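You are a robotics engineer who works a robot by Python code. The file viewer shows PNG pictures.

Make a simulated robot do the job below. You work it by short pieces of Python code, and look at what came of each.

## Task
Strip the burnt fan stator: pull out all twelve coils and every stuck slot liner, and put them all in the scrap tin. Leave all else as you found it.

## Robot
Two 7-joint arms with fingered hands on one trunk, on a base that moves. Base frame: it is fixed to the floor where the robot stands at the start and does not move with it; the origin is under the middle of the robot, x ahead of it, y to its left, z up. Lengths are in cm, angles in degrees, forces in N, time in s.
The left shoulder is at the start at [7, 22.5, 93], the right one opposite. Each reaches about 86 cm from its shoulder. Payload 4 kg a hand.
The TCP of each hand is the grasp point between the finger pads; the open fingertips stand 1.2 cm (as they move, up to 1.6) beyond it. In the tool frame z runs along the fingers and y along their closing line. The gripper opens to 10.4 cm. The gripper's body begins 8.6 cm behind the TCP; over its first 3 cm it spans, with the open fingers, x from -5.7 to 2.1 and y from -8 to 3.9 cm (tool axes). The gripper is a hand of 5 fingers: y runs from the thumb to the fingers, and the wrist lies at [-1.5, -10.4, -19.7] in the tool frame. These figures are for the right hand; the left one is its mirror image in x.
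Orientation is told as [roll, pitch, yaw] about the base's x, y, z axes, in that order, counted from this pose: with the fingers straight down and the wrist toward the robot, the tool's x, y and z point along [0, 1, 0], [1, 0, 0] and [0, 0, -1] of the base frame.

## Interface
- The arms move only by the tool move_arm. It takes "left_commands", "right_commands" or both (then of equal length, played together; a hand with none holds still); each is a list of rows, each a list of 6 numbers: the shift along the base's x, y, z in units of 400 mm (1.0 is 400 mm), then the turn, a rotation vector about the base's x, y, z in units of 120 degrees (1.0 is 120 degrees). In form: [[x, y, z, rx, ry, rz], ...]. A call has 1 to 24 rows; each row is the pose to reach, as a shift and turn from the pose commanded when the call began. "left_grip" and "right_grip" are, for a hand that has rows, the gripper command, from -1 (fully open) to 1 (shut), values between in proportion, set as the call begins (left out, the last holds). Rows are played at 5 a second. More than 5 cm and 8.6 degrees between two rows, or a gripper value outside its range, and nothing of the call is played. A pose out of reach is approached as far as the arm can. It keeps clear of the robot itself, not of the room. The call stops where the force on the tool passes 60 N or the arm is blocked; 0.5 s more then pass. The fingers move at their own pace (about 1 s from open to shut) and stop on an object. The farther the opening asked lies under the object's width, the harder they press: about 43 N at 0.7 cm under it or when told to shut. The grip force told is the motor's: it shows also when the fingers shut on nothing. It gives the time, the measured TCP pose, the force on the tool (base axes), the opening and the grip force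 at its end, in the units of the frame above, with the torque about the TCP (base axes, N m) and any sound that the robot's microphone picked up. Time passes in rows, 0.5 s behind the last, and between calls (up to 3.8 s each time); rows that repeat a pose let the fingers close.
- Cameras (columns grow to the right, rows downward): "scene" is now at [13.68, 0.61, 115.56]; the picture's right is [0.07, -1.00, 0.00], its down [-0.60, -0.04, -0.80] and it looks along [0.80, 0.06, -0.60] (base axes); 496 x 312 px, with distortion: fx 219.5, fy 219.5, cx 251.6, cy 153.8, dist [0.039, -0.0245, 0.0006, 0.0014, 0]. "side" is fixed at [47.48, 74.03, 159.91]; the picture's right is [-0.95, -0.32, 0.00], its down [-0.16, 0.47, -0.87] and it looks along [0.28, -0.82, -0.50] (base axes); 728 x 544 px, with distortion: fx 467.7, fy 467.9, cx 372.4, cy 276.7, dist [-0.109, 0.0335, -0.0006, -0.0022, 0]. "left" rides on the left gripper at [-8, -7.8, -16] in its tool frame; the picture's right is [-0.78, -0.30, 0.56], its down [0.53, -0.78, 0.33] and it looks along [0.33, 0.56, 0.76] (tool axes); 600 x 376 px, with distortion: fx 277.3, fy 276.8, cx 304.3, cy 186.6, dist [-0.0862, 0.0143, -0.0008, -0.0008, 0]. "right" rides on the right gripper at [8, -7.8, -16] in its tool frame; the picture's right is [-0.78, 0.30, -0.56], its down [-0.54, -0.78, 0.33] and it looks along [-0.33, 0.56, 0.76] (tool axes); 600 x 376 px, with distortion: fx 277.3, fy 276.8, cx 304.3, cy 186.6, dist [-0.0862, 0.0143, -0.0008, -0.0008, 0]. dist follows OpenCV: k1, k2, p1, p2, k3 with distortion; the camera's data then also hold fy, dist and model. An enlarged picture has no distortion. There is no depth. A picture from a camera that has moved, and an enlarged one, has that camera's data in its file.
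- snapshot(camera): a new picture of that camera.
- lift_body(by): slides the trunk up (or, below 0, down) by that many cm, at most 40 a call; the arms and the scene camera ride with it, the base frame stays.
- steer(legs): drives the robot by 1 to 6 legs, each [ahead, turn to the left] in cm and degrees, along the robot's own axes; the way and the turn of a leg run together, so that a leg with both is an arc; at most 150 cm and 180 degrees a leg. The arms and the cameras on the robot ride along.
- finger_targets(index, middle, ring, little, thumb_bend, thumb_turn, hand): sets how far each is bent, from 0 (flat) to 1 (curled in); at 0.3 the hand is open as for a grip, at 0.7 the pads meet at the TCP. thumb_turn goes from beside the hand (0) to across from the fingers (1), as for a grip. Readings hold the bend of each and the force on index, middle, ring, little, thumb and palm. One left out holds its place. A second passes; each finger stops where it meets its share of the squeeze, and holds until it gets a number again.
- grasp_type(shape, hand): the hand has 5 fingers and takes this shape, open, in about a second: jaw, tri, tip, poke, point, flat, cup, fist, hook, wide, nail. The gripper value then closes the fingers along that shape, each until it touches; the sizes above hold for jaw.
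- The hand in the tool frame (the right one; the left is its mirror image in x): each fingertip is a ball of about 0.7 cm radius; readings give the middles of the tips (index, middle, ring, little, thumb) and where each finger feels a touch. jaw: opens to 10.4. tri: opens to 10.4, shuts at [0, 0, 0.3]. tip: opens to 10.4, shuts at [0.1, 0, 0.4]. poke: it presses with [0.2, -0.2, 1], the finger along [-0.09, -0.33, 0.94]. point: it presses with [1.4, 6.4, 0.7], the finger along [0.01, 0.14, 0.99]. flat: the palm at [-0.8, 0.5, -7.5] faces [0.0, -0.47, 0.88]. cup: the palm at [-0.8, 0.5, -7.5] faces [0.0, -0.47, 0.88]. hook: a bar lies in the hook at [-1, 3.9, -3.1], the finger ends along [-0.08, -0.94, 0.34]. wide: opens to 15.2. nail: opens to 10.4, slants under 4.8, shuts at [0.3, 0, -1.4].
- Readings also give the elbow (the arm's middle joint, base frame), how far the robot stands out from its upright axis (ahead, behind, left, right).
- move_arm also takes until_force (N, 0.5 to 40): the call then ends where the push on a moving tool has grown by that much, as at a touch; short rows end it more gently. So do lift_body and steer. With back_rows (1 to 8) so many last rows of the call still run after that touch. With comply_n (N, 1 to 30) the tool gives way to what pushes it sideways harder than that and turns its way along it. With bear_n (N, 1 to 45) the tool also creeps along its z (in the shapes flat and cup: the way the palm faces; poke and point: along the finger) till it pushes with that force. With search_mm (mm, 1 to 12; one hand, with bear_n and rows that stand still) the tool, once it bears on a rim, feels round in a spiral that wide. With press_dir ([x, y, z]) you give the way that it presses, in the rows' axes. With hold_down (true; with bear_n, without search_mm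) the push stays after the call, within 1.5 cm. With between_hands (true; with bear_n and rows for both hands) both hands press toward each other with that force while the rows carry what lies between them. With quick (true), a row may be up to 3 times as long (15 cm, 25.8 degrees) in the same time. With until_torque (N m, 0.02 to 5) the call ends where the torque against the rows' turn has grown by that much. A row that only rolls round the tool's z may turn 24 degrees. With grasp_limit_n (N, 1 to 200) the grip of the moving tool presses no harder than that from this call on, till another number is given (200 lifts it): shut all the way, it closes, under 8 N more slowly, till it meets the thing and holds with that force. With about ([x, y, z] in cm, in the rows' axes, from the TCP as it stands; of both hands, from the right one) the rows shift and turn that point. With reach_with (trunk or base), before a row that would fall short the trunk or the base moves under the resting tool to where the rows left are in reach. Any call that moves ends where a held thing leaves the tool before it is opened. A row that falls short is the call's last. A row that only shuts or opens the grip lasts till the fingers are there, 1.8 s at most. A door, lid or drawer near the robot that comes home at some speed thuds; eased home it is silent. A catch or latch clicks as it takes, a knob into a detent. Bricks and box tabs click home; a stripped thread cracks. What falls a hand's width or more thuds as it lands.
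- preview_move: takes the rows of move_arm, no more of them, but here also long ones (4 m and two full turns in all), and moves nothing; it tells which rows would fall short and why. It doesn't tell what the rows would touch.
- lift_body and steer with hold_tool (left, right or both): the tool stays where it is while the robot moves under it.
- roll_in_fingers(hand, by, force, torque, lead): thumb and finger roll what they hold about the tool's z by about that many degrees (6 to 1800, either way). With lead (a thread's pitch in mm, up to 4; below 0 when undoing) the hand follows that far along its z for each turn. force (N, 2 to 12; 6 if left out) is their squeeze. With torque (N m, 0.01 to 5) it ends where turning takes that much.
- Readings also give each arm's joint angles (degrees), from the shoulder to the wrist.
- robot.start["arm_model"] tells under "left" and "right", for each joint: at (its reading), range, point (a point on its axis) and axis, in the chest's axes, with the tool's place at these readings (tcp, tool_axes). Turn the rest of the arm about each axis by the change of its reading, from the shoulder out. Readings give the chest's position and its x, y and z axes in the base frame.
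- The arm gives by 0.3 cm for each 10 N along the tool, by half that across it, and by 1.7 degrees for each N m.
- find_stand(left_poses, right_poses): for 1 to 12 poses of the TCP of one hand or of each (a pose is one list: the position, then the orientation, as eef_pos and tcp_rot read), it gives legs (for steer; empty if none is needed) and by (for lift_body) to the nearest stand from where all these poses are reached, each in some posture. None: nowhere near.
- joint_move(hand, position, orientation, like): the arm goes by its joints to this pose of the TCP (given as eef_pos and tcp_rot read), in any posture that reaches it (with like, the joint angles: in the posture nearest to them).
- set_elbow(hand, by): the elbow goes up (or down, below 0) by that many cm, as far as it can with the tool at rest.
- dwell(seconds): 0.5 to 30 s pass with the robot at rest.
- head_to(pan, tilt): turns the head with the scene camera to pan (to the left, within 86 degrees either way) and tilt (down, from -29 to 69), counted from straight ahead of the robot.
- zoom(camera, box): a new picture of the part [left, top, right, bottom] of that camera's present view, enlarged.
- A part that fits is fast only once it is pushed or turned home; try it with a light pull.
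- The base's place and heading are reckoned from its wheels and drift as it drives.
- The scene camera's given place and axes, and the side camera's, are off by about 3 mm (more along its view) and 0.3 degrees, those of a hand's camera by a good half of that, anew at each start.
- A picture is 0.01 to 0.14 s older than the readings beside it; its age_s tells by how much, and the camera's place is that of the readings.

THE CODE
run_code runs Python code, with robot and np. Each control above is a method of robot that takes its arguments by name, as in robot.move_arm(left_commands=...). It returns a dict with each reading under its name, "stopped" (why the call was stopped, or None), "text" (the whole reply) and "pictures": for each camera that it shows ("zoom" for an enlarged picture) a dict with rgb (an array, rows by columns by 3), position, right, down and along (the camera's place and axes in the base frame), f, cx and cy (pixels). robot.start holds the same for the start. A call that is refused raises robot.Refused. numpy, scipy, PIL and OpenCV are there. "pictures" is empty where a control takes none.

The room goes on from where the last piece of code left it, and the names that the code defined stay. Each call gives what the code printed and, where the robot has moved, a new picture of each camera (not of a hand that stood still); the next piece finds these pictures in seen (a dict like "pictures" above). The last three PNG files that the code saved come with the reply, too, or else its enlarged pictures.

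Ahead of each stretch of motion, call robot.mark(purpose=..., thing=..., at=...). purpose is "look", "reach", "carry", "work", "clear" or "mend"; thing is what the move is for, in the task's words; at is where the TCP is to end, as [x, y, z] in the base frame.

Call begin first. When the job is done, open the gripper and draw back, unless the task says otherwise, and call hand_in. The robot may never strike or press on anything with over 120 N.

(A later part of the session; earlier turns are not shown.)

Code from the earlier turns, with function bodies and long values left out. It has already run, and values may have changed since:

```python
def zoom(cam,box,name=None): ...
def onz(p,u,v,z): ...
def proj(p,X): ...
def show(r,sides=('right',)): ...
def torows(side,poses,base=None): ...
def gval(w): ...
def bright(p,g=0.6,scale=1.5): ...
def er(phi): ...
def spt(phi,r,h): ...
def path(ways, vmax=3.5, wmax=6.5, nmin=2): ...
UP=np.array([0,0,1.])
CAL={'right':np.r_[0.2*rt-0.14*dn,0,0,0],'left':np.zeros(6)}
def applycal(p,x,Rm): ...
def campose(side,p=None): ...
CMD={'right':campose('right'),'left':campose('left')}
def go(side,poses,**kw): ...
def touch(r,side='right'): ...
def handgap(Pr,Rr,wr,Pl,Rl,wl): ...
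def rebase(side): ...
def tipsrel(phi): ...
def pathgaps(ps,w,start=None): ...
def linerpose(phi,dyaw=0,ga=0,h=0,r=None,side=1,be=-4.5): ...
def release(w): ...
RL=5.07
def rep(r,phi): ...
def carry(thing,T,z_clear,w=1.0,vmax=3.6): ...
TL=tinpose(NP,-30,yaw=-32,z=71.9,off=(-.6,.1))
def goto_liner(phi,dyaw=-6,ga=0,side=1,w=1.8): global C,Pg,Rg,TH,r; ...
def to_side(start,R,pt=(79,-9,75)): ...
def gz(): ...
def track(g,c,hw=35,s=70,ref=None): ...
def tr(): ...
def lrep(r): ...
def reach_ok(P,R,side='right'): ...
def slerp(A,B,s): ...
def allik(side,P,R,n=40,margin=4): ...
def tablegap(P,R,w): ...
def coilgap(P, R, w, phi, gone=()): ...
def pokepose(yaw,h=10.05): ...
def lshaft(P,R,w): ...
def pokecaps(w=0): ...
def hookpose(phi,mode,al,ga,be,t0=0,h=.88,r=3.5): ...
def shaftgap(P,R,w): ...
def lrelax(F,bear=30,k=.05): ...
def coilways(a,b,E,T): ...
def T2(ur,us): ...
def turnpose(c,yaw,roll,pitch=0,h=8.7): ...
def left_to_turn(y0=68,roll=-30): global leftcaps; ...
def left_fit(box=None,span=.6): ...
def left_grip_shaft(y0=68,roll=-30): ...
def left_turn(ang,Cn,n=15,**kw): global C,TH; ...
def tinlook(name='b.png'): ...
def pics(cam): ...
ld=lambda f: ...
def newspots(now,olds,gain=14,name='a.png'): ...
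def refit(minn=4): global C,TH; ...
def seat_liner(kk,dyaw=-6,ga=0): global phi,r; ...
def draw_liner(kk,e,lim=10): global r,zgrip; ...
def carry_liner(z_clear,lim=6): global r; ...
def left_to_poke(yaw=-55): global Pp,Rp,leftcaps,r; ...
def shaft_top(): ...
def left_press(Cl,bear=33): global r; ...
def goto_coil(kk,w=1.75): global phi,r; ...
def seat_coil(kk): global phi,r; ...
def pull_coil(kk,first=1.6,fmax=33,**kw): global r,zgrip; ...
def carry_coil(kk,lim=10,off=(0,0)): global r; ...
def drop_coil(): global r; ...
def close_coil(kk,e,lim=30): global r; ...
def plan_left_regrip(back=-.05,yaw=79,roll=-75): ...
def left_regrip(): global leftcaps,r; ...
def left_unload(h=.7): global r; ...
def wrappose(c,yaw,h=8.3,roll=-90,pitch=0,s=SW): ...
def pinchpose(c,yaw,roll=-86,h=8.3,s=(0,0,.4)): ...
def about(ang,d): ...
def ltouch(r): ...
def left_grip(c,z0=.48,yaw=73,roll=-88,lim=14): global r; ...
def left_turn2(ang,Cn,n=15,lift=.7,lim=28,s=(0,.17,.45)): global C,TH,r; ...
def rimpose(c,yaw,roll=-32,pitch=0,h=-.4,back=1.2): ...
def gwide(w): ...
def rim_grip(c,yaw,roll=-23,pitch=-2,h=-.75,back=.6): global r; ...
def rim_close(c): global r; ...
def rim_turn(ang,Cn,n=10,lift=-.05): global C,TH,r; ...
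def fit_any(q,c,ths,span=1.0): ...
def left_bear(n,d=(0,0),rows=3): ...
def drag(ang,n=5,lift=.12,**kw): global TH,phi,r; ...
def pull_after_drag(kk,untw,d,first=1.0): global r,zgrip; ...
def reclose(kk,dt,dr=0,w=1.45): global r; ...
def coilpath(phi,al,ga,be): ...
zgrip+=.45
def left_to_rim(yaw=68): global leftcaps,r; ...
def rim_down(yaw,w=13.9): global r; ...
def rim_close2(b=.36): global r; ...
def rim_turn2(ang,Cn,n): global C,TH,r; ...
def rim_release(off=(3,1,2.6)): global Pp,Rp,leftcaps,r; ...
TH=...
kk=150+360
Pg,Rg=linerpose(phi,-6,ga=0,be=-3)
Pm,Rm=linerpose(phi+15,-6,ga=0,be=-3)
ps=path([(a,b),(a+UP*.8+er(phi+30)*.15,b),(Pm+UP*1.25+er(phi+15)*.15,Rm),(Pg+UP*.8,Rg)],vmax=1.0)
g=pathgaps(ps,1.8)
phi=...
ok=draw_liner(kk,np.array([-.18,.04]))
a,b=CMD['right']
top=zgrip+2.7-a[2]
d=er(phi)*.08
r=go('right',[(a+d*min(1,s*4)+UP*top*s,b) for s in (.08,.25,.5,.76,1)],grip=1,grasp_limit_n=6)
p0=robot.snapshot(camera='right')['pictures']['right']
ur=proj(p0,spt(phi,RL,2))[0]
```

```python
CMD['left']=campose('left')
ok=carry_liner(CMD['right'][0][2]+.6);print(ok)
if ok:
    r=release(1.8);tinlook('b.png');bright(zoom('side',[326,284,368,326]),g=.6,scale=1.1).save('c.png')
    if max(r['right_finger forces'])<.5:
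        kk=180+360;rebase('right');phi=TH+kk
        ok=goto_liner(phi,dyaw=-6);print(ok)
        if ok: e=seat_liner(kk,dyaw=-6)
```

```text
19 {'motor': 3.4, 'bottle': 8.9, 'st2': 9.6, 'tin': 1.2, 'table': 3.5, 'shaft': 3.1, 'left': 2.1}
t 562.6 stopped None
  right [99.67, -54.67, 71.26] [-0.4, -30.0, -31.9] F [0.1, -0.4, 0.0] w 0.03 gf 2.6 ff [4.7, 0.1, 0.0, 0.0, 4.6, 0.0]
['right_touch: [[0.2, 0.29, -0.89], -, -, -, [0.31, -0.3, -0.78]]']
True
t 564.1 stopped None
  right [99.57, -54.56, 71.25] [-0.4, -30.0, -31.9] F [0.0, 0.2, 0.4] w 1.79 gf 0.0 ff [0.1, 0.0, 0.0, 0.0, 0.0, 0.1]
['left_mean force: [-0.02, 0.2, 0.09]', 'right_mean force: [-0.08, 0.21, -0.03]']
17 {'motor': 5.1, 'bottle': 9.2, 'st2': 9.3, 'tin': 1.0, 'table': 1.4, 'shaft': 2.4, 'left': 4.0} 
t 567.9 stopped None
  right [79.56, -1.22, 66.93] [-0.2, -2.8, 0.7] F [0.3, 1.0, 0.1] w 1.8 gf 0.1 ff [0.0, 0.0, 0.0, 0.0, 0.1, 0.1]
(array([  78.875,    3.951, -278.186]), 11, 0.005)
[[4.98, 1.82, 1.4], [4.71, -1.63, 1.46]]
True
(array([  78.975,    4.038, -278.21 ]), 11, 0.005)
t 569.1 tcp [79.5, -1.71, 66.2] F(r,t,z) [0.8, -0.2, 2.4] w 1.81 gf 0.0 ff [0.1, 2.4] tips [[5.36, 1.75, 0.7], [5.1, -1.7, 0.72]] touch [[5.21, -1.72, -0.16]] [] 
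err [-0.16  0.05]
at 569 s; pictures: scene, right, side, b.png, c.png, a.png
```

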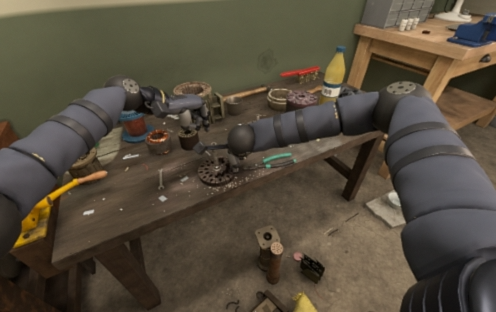

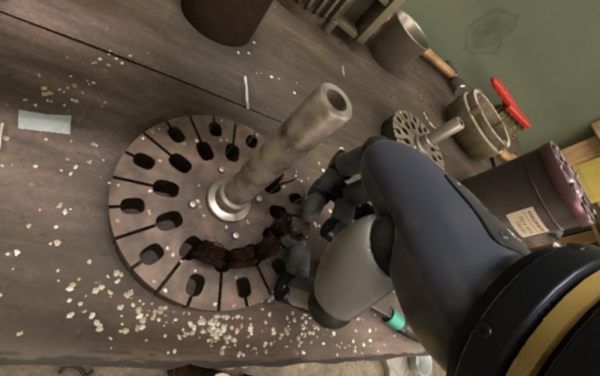

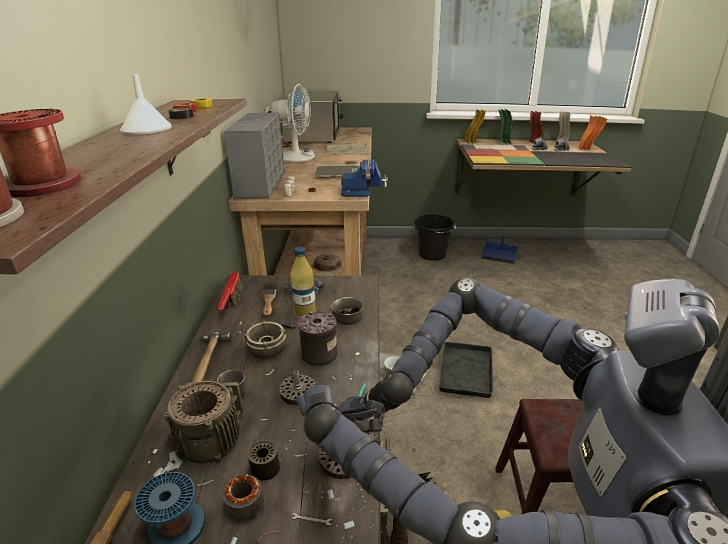

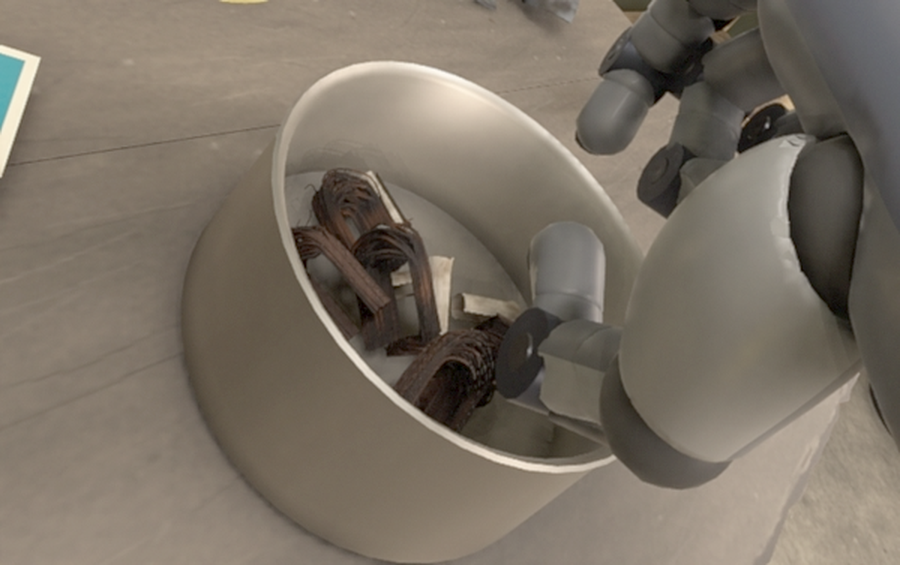

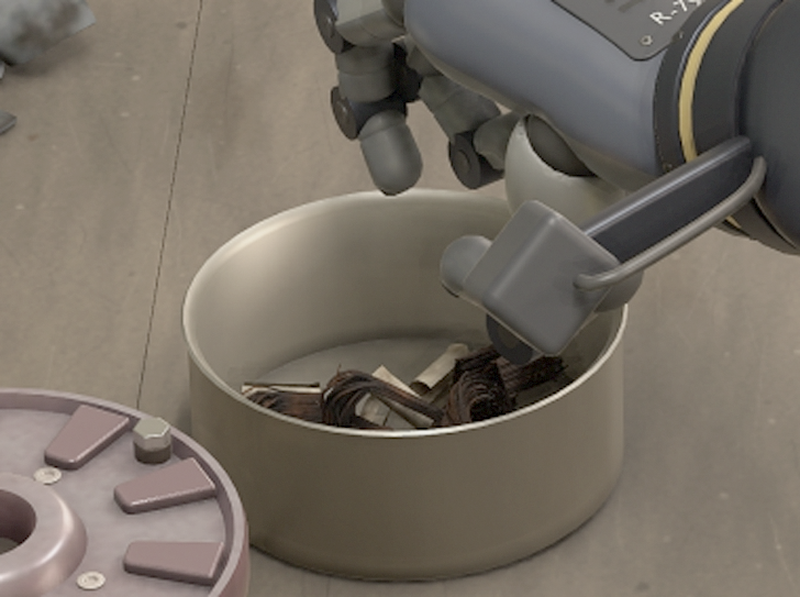

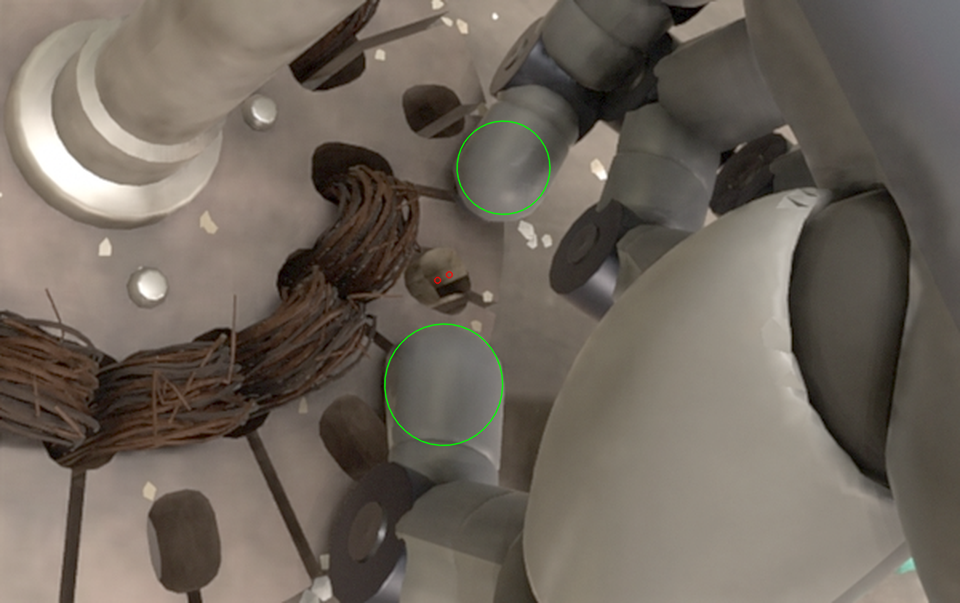

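```python
ok=draw_liner(kk,np.array([-.16,0.0]));print(ok)
p0=robot.snapshot(camera='right')['pictures']['right'];ur=proj(p0,spt(phi,RL,.6))[0]
bright(zoom('right',[int(ur[0]-26),int(ur[1]-22),int(ur[0]+26),int(ur[1]+18)]),g=.5,scale=1.0).save('b.png')
```

```text
t 571.2 tcp [79.67, -1.5, 66.14] F(r,t,z) [0.0, 0.3, 3.2] w 0.38 gf 1.7 ff [2.1, 2.4] tips [[5.2, 1.04, 0.66], [5.11, -0.78, 0.74]] touch [[5.06, 0.51, 0.22], [5.14, -0.58, 0.16]] [] 
t 573.7 tcp [79.53, -1.47, 66.85] F(r,t,z) [0.2, -1.4, -0.2] w 0.2 gf 9.5 ff [7.8, 7.9] tips [[4.95, 0.74, 1.63], [5.01, -0.95, 1.54]] touch [[5.16, 0.35, 0.89], [5.15, -0.31, 1.01]] ['heard: pop'] 
[[0.53, 0.75, -1.5], [0.29, -0.93, -1.51]] ['right_touch: [[0.28, 0.34, -0.79], -, -, -, [0.22, -0.31, -0.94]]', 'heard: pop']
True
at 574 s; pictures: scene, right, side, b.png
```

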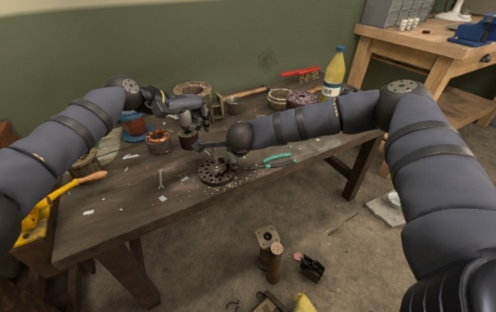

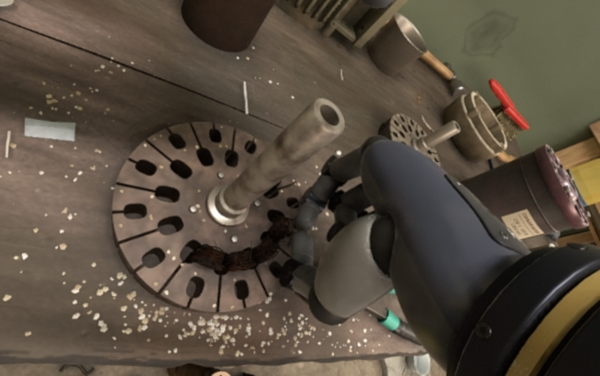

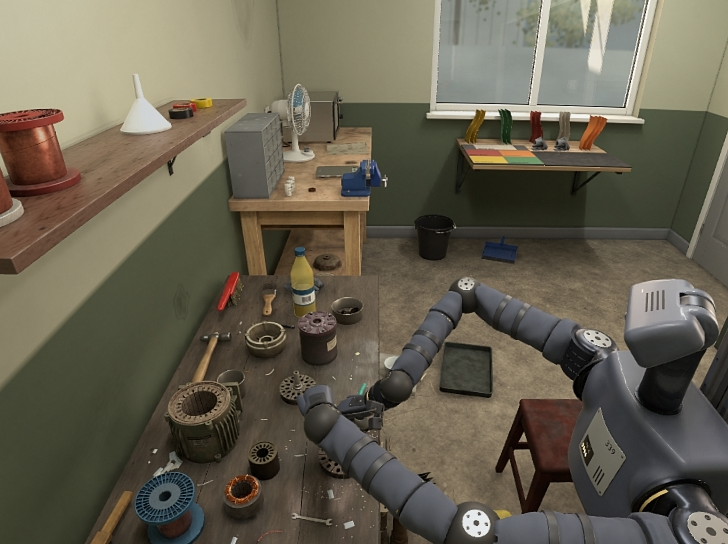

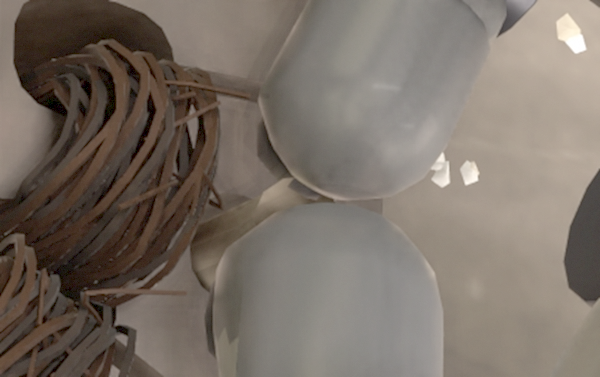

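```python
CMD['left']=campose('left')
ok=carry_liner(zgrip+2.7);print(ok)
if ok:
    r=release(1.8);tinlook('b.png');bright(zoom('side',[326,284,368,326]),g=.6,scale=1.1).save('c.png')
    al,bl=rebase('left');Pp,Rp=pokepose(-55)
    robot.mark(purpose='reach',thing='stator',at=list(Pp))
    r=go('left',path([(al,bl),(Pp+UP*1.8,Rp)],vmax=1.2));fl=shaft_top()
```

```text
20 {'motor': 3.3, 'bottle': 8.9, 'st2': 7.2, 'tin': 1.2, 'table': 1.8, 'shaft': 2.6, 'left': 3.8}
t 578.2 stopped None
  right [99.44, -54.46, 71.34] [-0.1, -30.1, -31.7] F [0.4, -0.6, -0.6] w 0.12 gf 3.5 ff [4.7, 0.1, 0.0, 0.0, 4.7, 0.0]
['right_touch: [[0.28, 0.31, -0.76], -, -, -, [0.22, -0.41, -0.77]]']
True
t 579.5 stopped None
  right [99.46, -54.42, 71.3] [-0.3, -30.1, -31.7] F [0.2, 0.6, 0.8] w 1.85 gf 0.1 ff [0.0, 0.0, 0.1, 0.0, 0.0, 0.1]
['left_mean force: [-0.01, -0.08, 0.01]', 'right_mean force: [-0.03, 0.2, 0.06]']
(array([  79.016,    3.863, -278.266]), 11, 0.004)
at 581 s; pictures: scene, right, left, side, b.png, c.png, a.png
```

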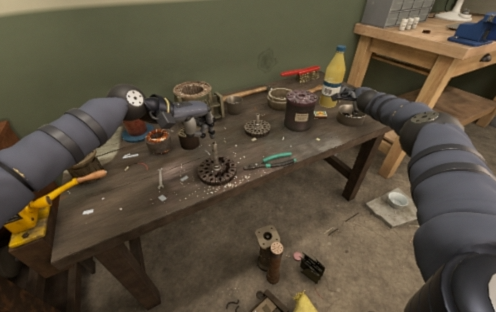

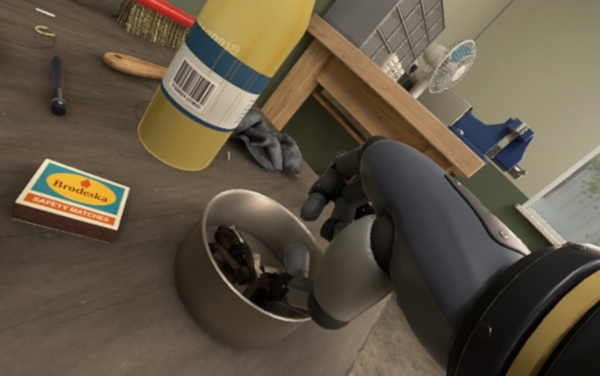

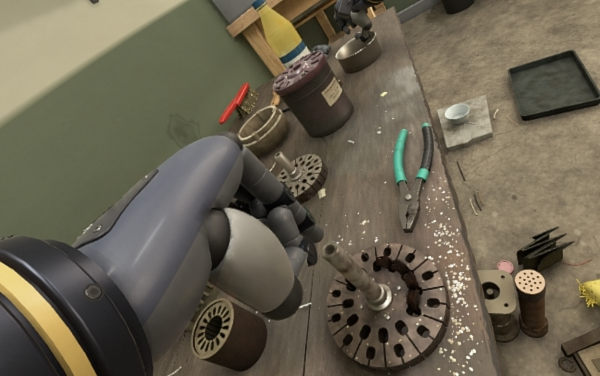

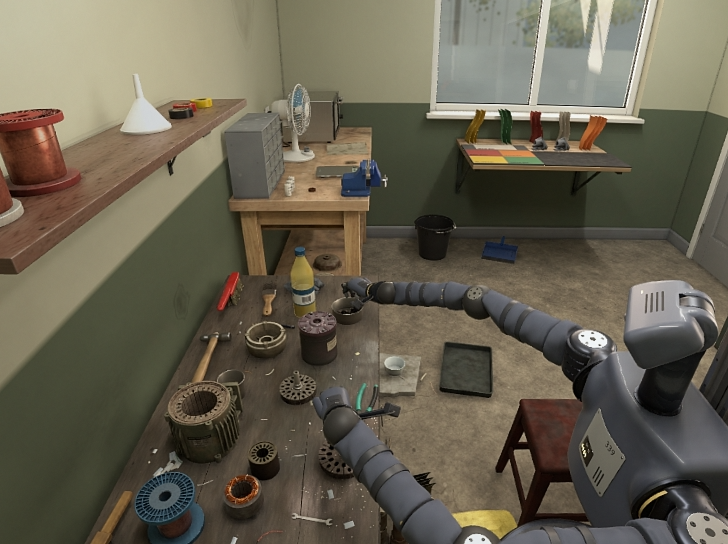

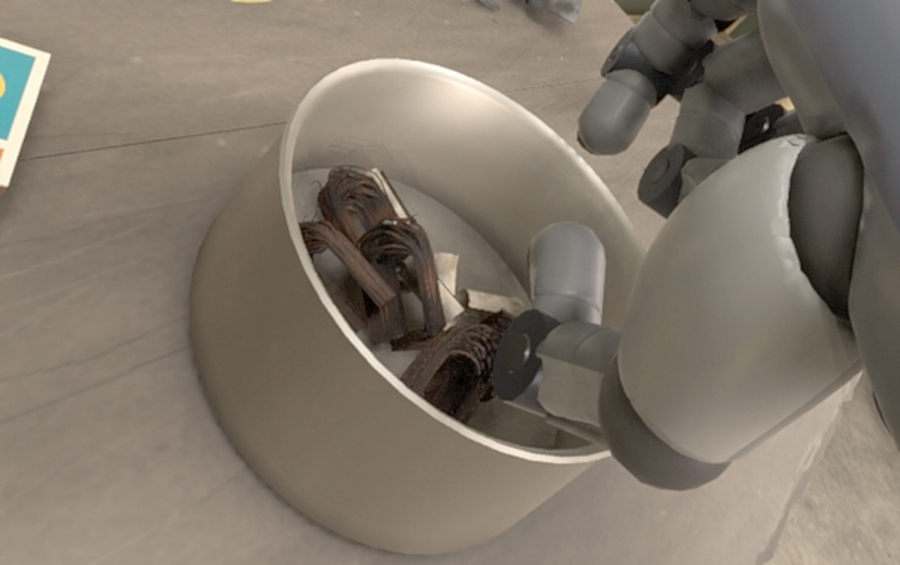

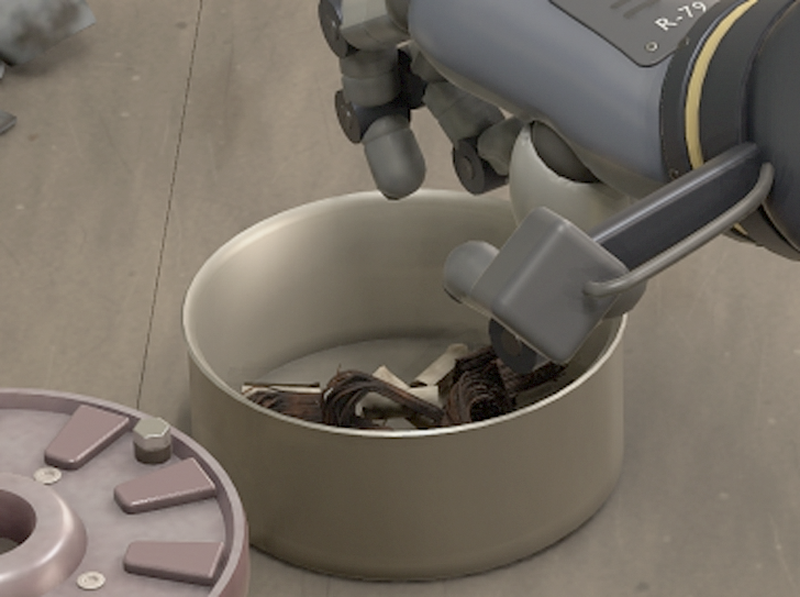

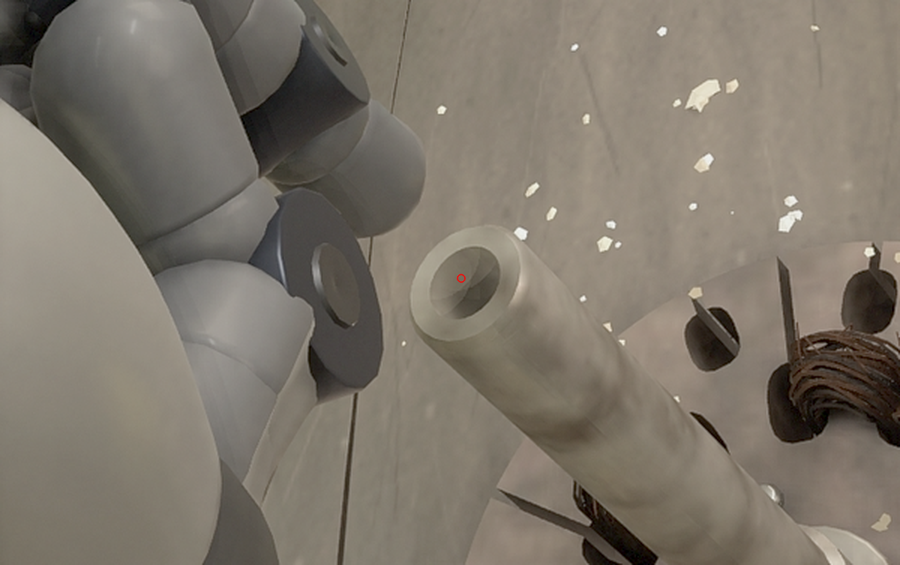

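```python
left_press(fl[0][:2]+[-.02,-.05]);print(r['left_fingertips'][0])
kk=90+360
ok=goto_coil(kk);print(ok)
if ok: e=seat_coil(kk);print(r['left_wrist_force'])
```

```text
tip err [ 0.04  0.01 -0.1 ]
583.2 [78.86, 4.35, 77.69] [79.01  4.3  77.47] ['left_mean force: [-1.41, 2.14, 23.3]'] [32.7, 0.1, 0.1, 0.1, 0.1, 0.0] 0.1 [[-0.2, 0.15, 0.3], [0.86, -0.4, -4.62], [-0.59, -0.32, -4.13]]
[-1.7, 2.3, 31.8] ['left_touch: [[-0.08, 0.36, 1.06], -, -, -, -]']
tip-C [-0.02908593  0.15427884]
[-0.2, 0.15, 0.3]
18 {'motor': 5.5, 'bottle': 9.7, 'st2': 12.6, 'tin': 1.5, 'table': 1.9, 'shaft': 0.0, 'left': 1.1}
(array([  78.974,    3.925, -278.385]), 9, 0.004)
t 588.1 tcp [76.09, 3.29, 67.32] F(r,t,z) [0.3, -0.4, 0.0] w 1.85 gf 0.1 ff [0.1, 0.0] tips [[1.58, 0.77, 1.78], [4.65, -0.72, 1.58]] touch None [] 
left [0.1, 0.6, 32.5] [-0.13, 0.0, 0.36]
True
(array([  79.031,    3.883, -278.485]), 8, 0.004)
t 589.4 tcp [75.55, 3.57, 66.19] F(r,t,z) [1.1, -1.0, 4.9] w 1.85 gf 0.1 ff [0.0, 4.3] tips [[1.96, 0.59, 0.93], [5.02, -0.91, 0.78]] touch [[5.26, -0.75, -0.06]] [] 
err [0.01 0.08]
[-4.3, 2.7, 31.1]
at 589 s; pictures: scene, right, left, side, a.png
```

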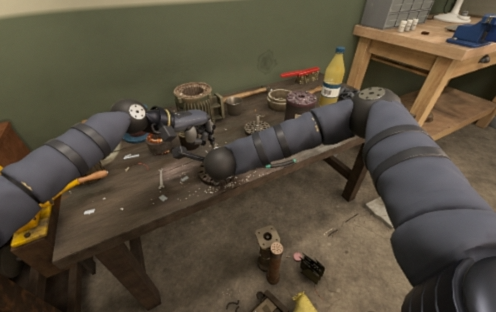

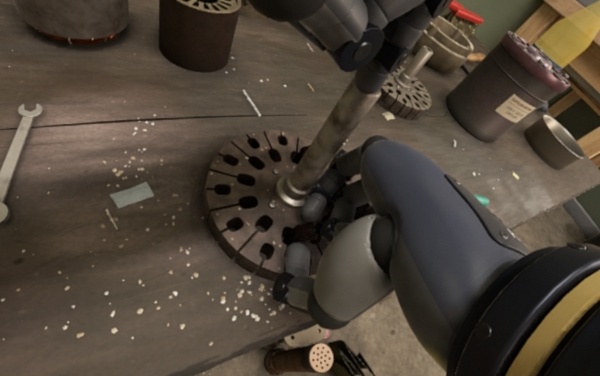

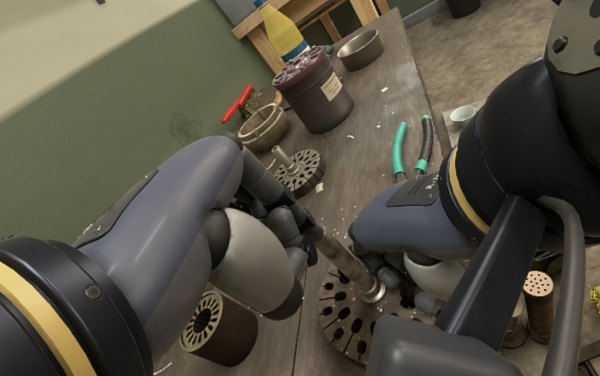

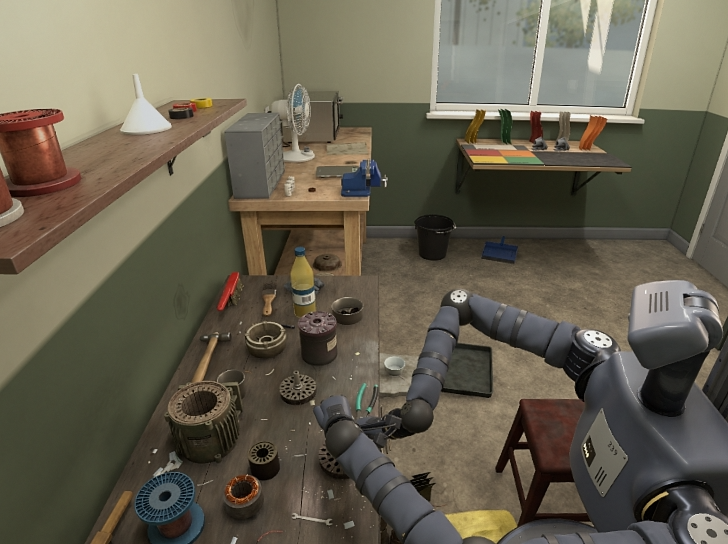

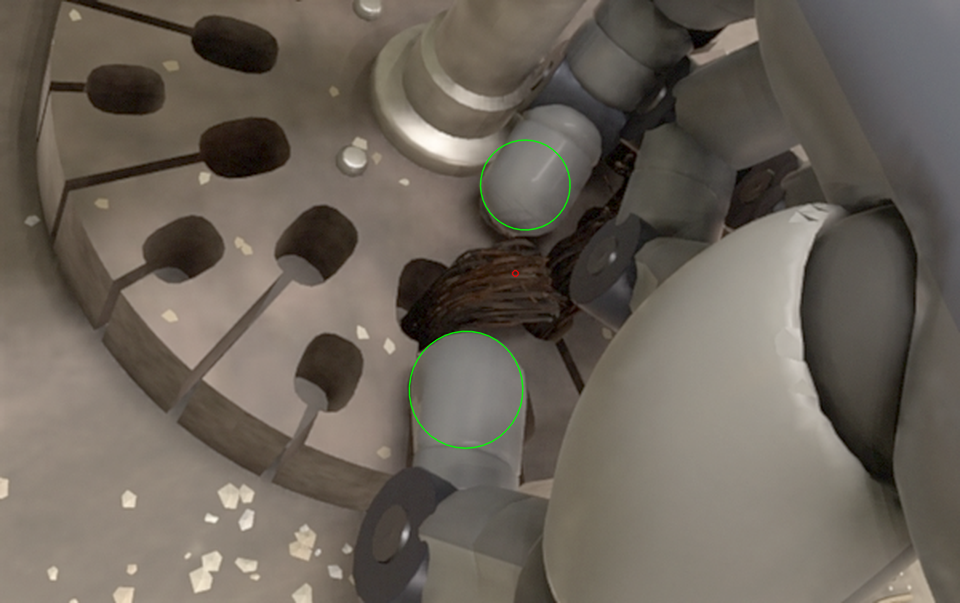

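```python
def close_pull(kk,e=(0,0),first=2.0):
    tp,tc=close_coil(kk,np.array(e,float));hook=len(tc)>1 and tc[0][2]>.7 and tp[0][0]>2.42;print('hook',hook)
    if not hook: return False
    ok=pull_coil(kk,first=first);print(ok,r['right_finger forces'],r['left_wrist_force']);return ok
ok=close_pull(kk)
```

```text
t 591.7 tcp [75.52, 3.68, 66.14] F(r,t,z) [-0.6, -1.5, 3.6] w 0.52 gf 29.7 ff [26.4, 26.6] tips [[2.74, -0.01, 0.77], [4.55, -0.74, 0.74]] touch [[3.02, -0.05, 0.73], [3.8, -0.81, 0.23]] [] 
[[0.38, 0.87, -1.39], [0.23, -1.07, -1.59]] ['left_mean force: [-5.87, 4.97, 31.58]', 'right_mean force: [0.45, 1.6, 3.58]', 'right_touch: [[0.29, 0.6, -1.4], -, -, -, [0.5, -0.49, -0.94]]']
hook True
t 593.2 tcp [75.56, 3.32, 66.6] F(r,t,z) [-3.2, -0.6, -17.9] w 0.02 gf 29.6 ff [25.0, 19.8] tips [[2.81, 0.12, 1.29], [4.62, -0.42, 1.25]] touch [[3.13, 0.07, 1.17], [3.87, -0.55, 0.67]] [] 
t 593.9 tcp [75.5, 3.29, 66.87] F(r,t,z) [-5.7, 0.5, -21.4] w 0.02 gf 30.3 ff [32.0, 24.2] tips [[2.81, 0.33, 1.48], [4.54, -0.16, 1.39]] touch [[3.04, 0.33, 1.29], [3.98, -0.3, 0.85]] [] 
     [[0.37, 0.74, -1.18], [0.03, -1.02, -1.32]] [-7.6, 2.6, 34.8]
t 594.8 tcp [75.49, 3.2, 67.19] F(r,t,z) [-5.7, -0.3, -24.6] w 0.02 gf 30.5 ff [33.9, 24.6] tips [[2.64, 0.48, 1.39], [4.46, -0.09, 1.4]] touch [[2.91, 0.46, 1.11], [3.83, -0.24, 0.84]] [] 
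     [[0.32, 0.85, -1.08], [0.03, -1.02, -1.32]] [-6.4, 1.0, 34.6]
t 595.7 tcp [75.64, 3.41, 69.0] F(r,t,z) [0.1, 0.7, -0.7] w 0.02 gf 13.8 ff [21.4, 21.9] tips [[2.91, 0.33, 3.51], [4.22, -0.43, 3.76]] touch [[3.15, 0.18, 3.0], [3.79, -0.28, 3.14]] ['heard: pop'] 
     [[0.26, 0.68, -1.15], [0.41, -0.8, -1.52]] [-1.6, 1.0, 31.8]
rise 3.02 [[0.26, 0.68, -1.15], [0.41, -0.8, -1.52]] ['right_touch: [[0.16, 0.35, -0.68], -, -, -, [0.32, -0.42, -0.86]]', 'heard: pop']
True [21.4, 0.0, 0.1, 0.1, 21.9, 0.0] [-1.6, 1.0, 31.8]
at 596 s; pictures: scene, right, side, a.png, b.png
```

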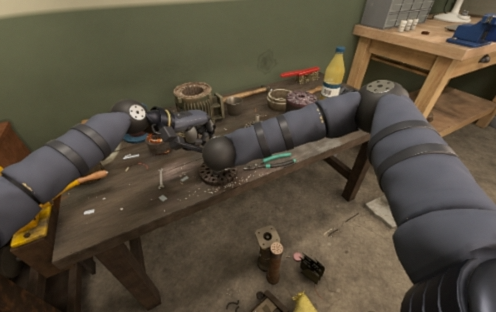

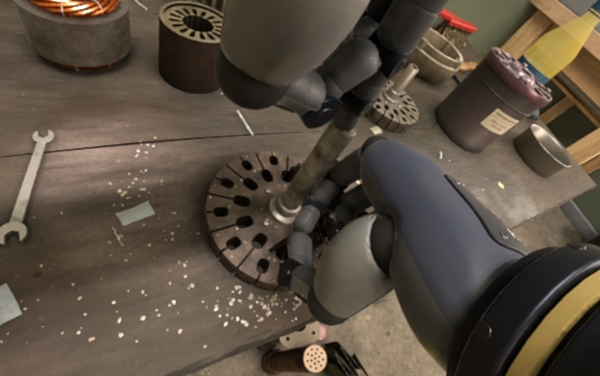

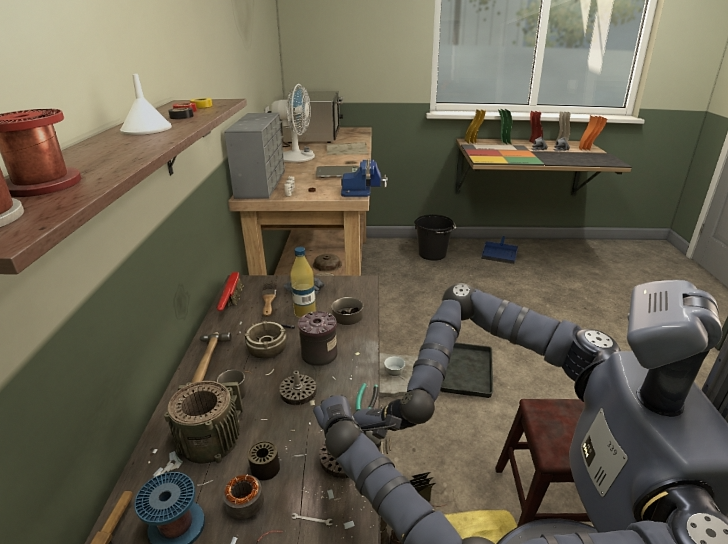

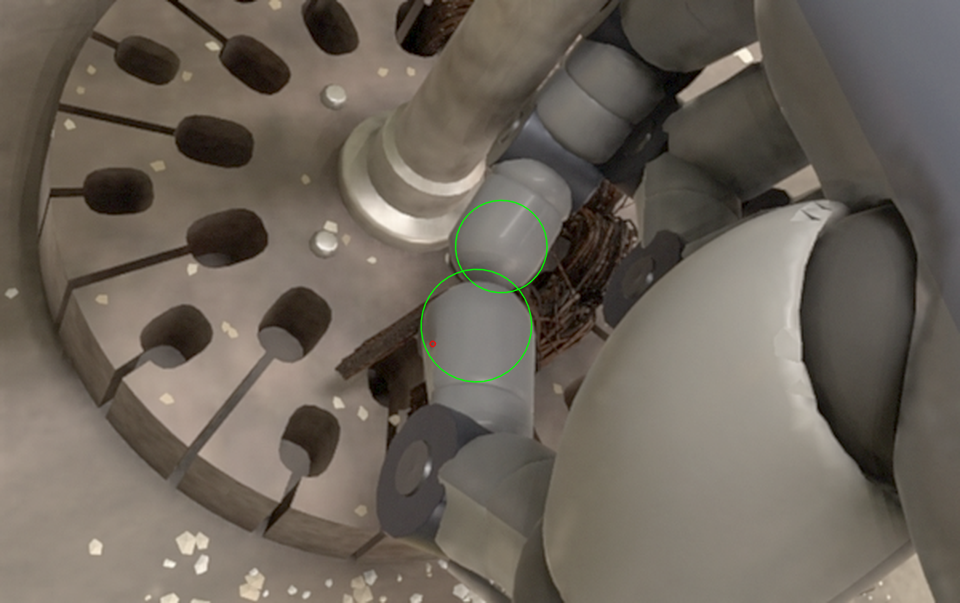

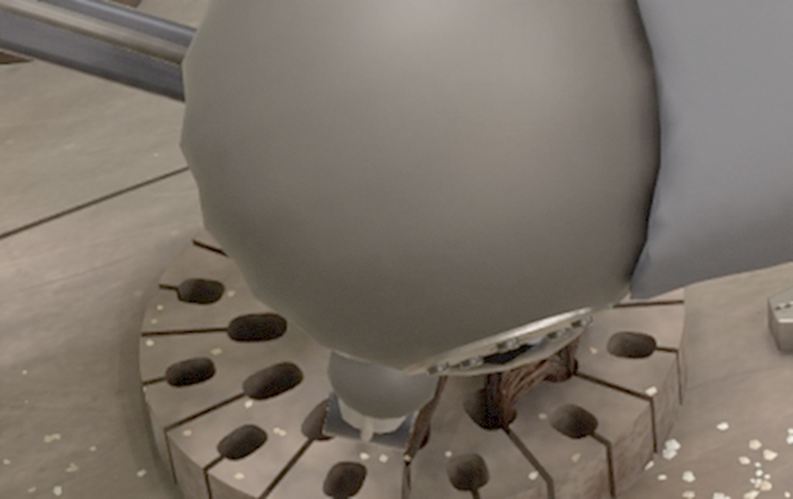

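```python
ok=carry_coil(kk,lim=12,off=(0.4,0.0));print(ok)
if ok: drop_coil()
```

```text
20 {'motor': 3.6, 'bottle': 8.6, 'st2': 11.6, 'tin': 1.4, 'table': 3.8, 'shaft': 0.1, 'left': -0.2}
every row is in reach
right fingertips at the last pose, as now bent (base frame): [[100.1, -54.0, 72.7], [96.8, -53.3, 76.5], [95.5, -54.4, 76.9], [94.6, -55.2, 77.3], [98.8, -53.1, 72.3]]
False
at 596 s; pictures: scene, side
```

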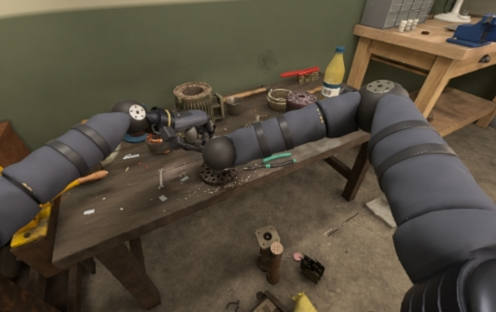

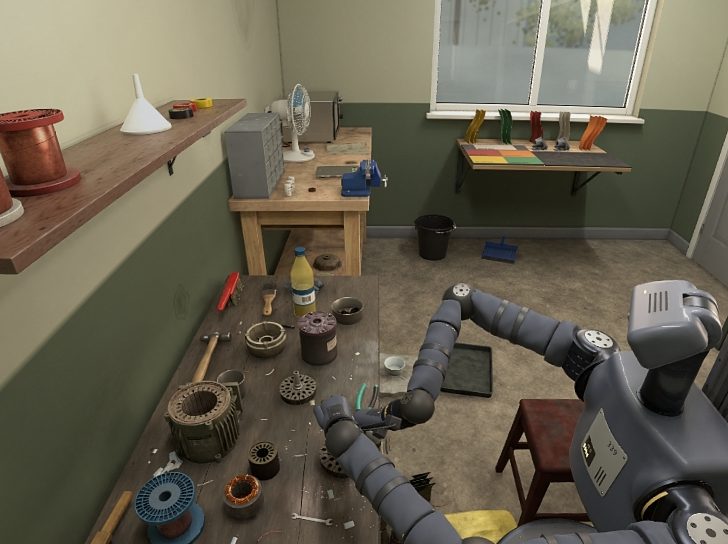

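```python
def carry_coil2(kk,lim=10,off=(0,0),ups=(.3,.35,.7)):
    global r
    phi=TH+kk;E=er(phi);a,b=rebase('right');CMD['left']=campose('left')
    T=(TL[0]+np.r_[off,0.3],TL[1]);X=np.r_[b[:2,0],0];X/=np.linalg.norm(X);a1=a+UP*ups[0]+E*.2
    ways=[(a,b),(a1,b),(a1+UP*ups[1]+E*1.4-X*.6,b),(a1+UP*ups[2]+E*1.6-X*3.0+np.array([.8,-2.,0]),slerp(b,T[1],.08)),(np.array([86.,-26,74.]),slerp(b,T[1],.55)),(T[0]+[-5,4.5,3.4],slerp(b,T[1],.92)),(T[0]+[-1,.9,1.5],T[1]),T]
    ps=[(a1,b)]+path(ways[1:],vmax=3.8);g=pathgaps(ps,.5);print(len(ps),g,[handgap(p_,t_,.5,*CMD['left'],1) for p_,t_ in ps[:8]])
    pv=robot.preview_move(right_commands=torows('right',ps[:24],CMD['right']))['text']
    if len(ps)>24 or not pv.startswith('every') or min(v for k,v in g.items() if k!='shaft')<.2: print(pv[:100]);return False
    robot.mark(purpose='carry',thing='coil',at=list(T[0]))
    r=go('right',ps,grip=1,grasp_limit_n=lim);show(r);print(touch(r),r['right_fingertips'][::4])
    return r['stopped'] is None and min(r['right_finger forces'][::4])>1.0
ok=carry_coil2(kk,lim=12,off=(0.4,0.0));print(ok)
if ok: drop_coil()
```

```text
20 {'motor': 3.3, 'bottle': 8.6, 'st2': 11.1, 'tin': 1.6, 'table': 3.8, 'shaft': 0.1, 'left': 0.3} [0.81, 0.31, 1.51, 3.48, 5.68, 8.25, 8.7, 9.47]
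t 599.3 stopped stopped in row 16 (right hand): the held thing left the tool; the commanded pose is now the measured one
  right [91.22, -42.76, 75.25] [2.5, -24.7, -30.4] F [0.0, 0.6, -0.8] w 0.02 gf 12.2 ff [0.0, 0.0, 0.1, 0.0, 0.0, 0.2]
['heard: thud'] [[0.58, 0.12, -1.4], [0.1, -0.7, -1.52]]
False
at 599 s; pictures: scene, right, side
```

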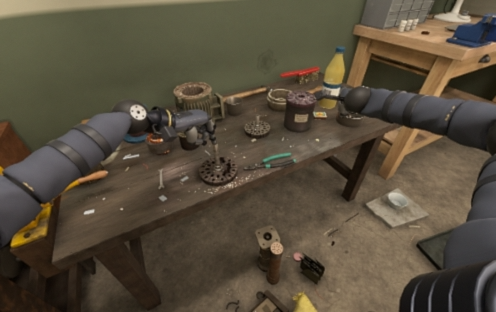

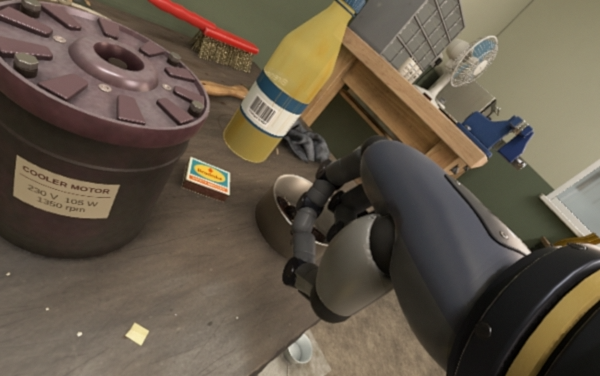

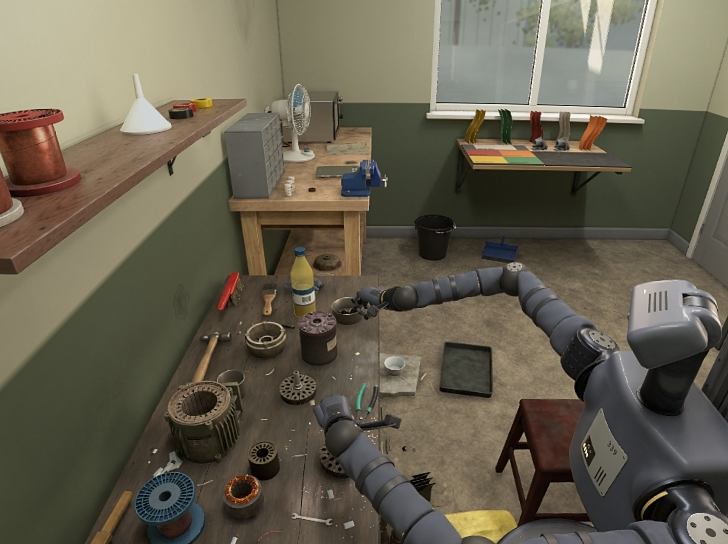

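```python
qs=applycal(zoom('scene',[270,215,370,290]),CAL['scene'],np.eye(3));bright(qs,g=.55,scale=2).save('a.png')
qd=zoom('side',[375,415,450,505]);bright(qd,g=.55,scale=1.6).save('b.png');print(qs['rgb'].shape,qd['rgb'].shape)
bright(zoom('scene',[190,110,380,200]),g=.55,scale=2).save('c.png')
```

```text
(312, 496, 3) (543, 728, 3)
at 601 s; pictures: a.png, b.png, c.png
```

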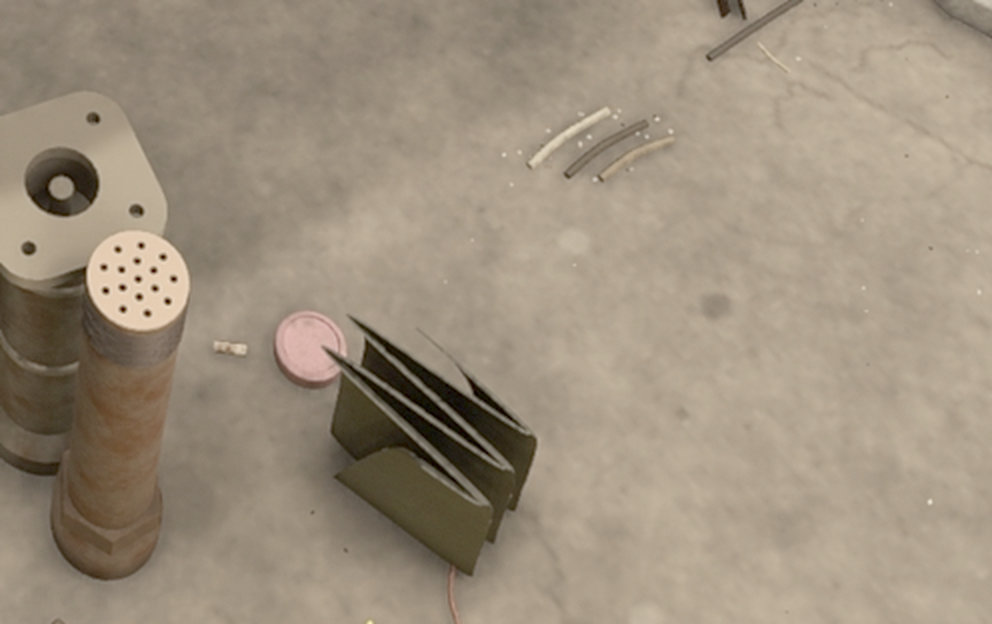

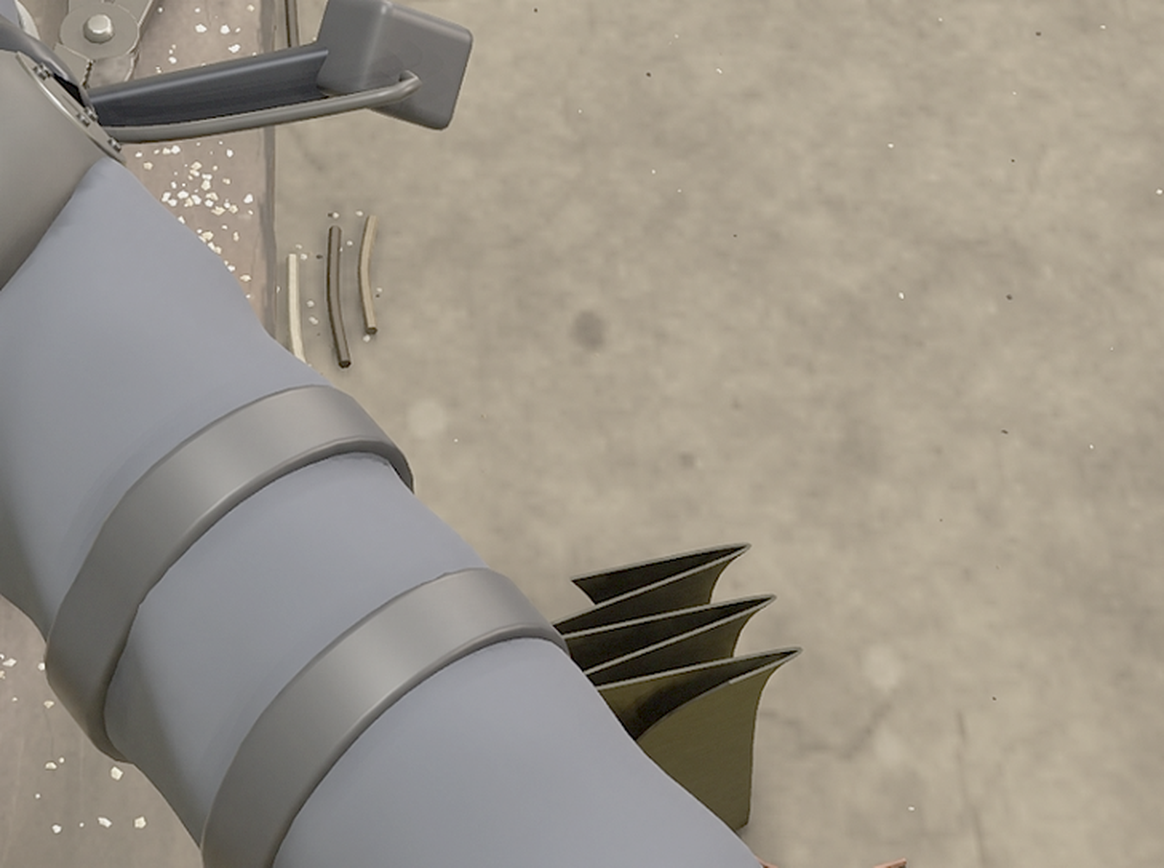

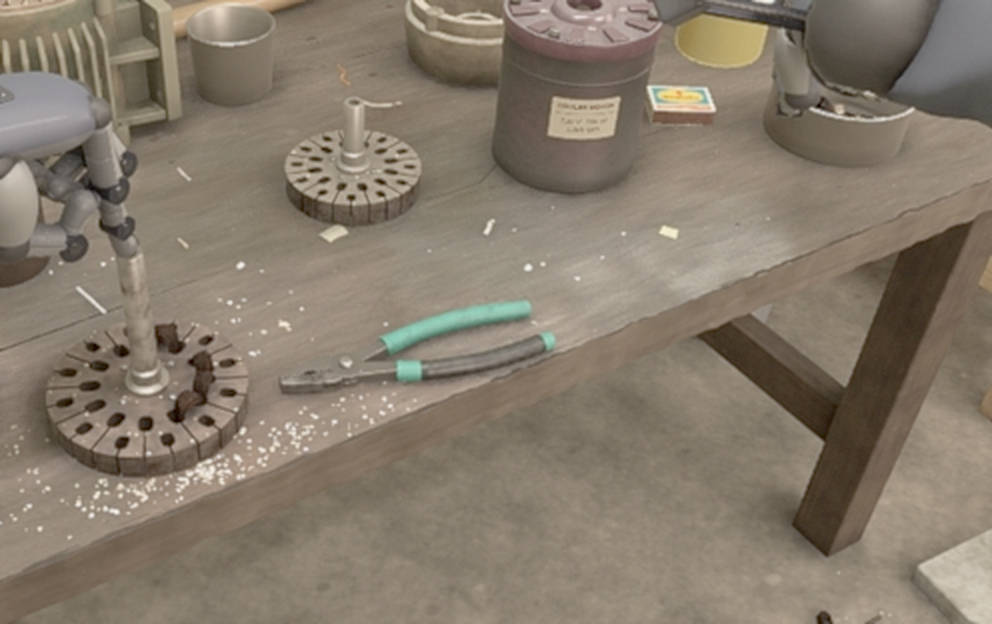

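```python
qs=applycal(zoom('scene',[330,203,358,224]),CAL['scene'],np.eye(3));bright(qs,g=.55,scale=1.6).save('a.png')
g_=qs['rgb'].astype(float).mean(2);m=g_<g_.mean()*.45
import scipy.ndimage as ndi
lab,n_=ndi.label(m);i_=np.argmax(ndi.sum(m,lab,range(1,n_+1)))+1;cy_,cx_=ndi.center_of_mass(lab==i_);print(cx_,cy_);FC=onz(qs,cx_,cy_,.7);print(FC)
p0=robot.snapshot(camera='side')['pictures']['side'];uf=proj(p0,FC)[0];print(uf)
bright(zoom('side',[int(uf[0]-20),int(uf[1]-15),int(uf[0]+20),int(uf[1]+15)]),g=.55,scale=1.2).save('b.png')
```

```text
301.41484268125856 171.44117647058823
[ 94.12646265 -69.2925019    0.7       ]
[376.30644966 416.42671715]
at 601 s; pictures: a.png, b.png
```

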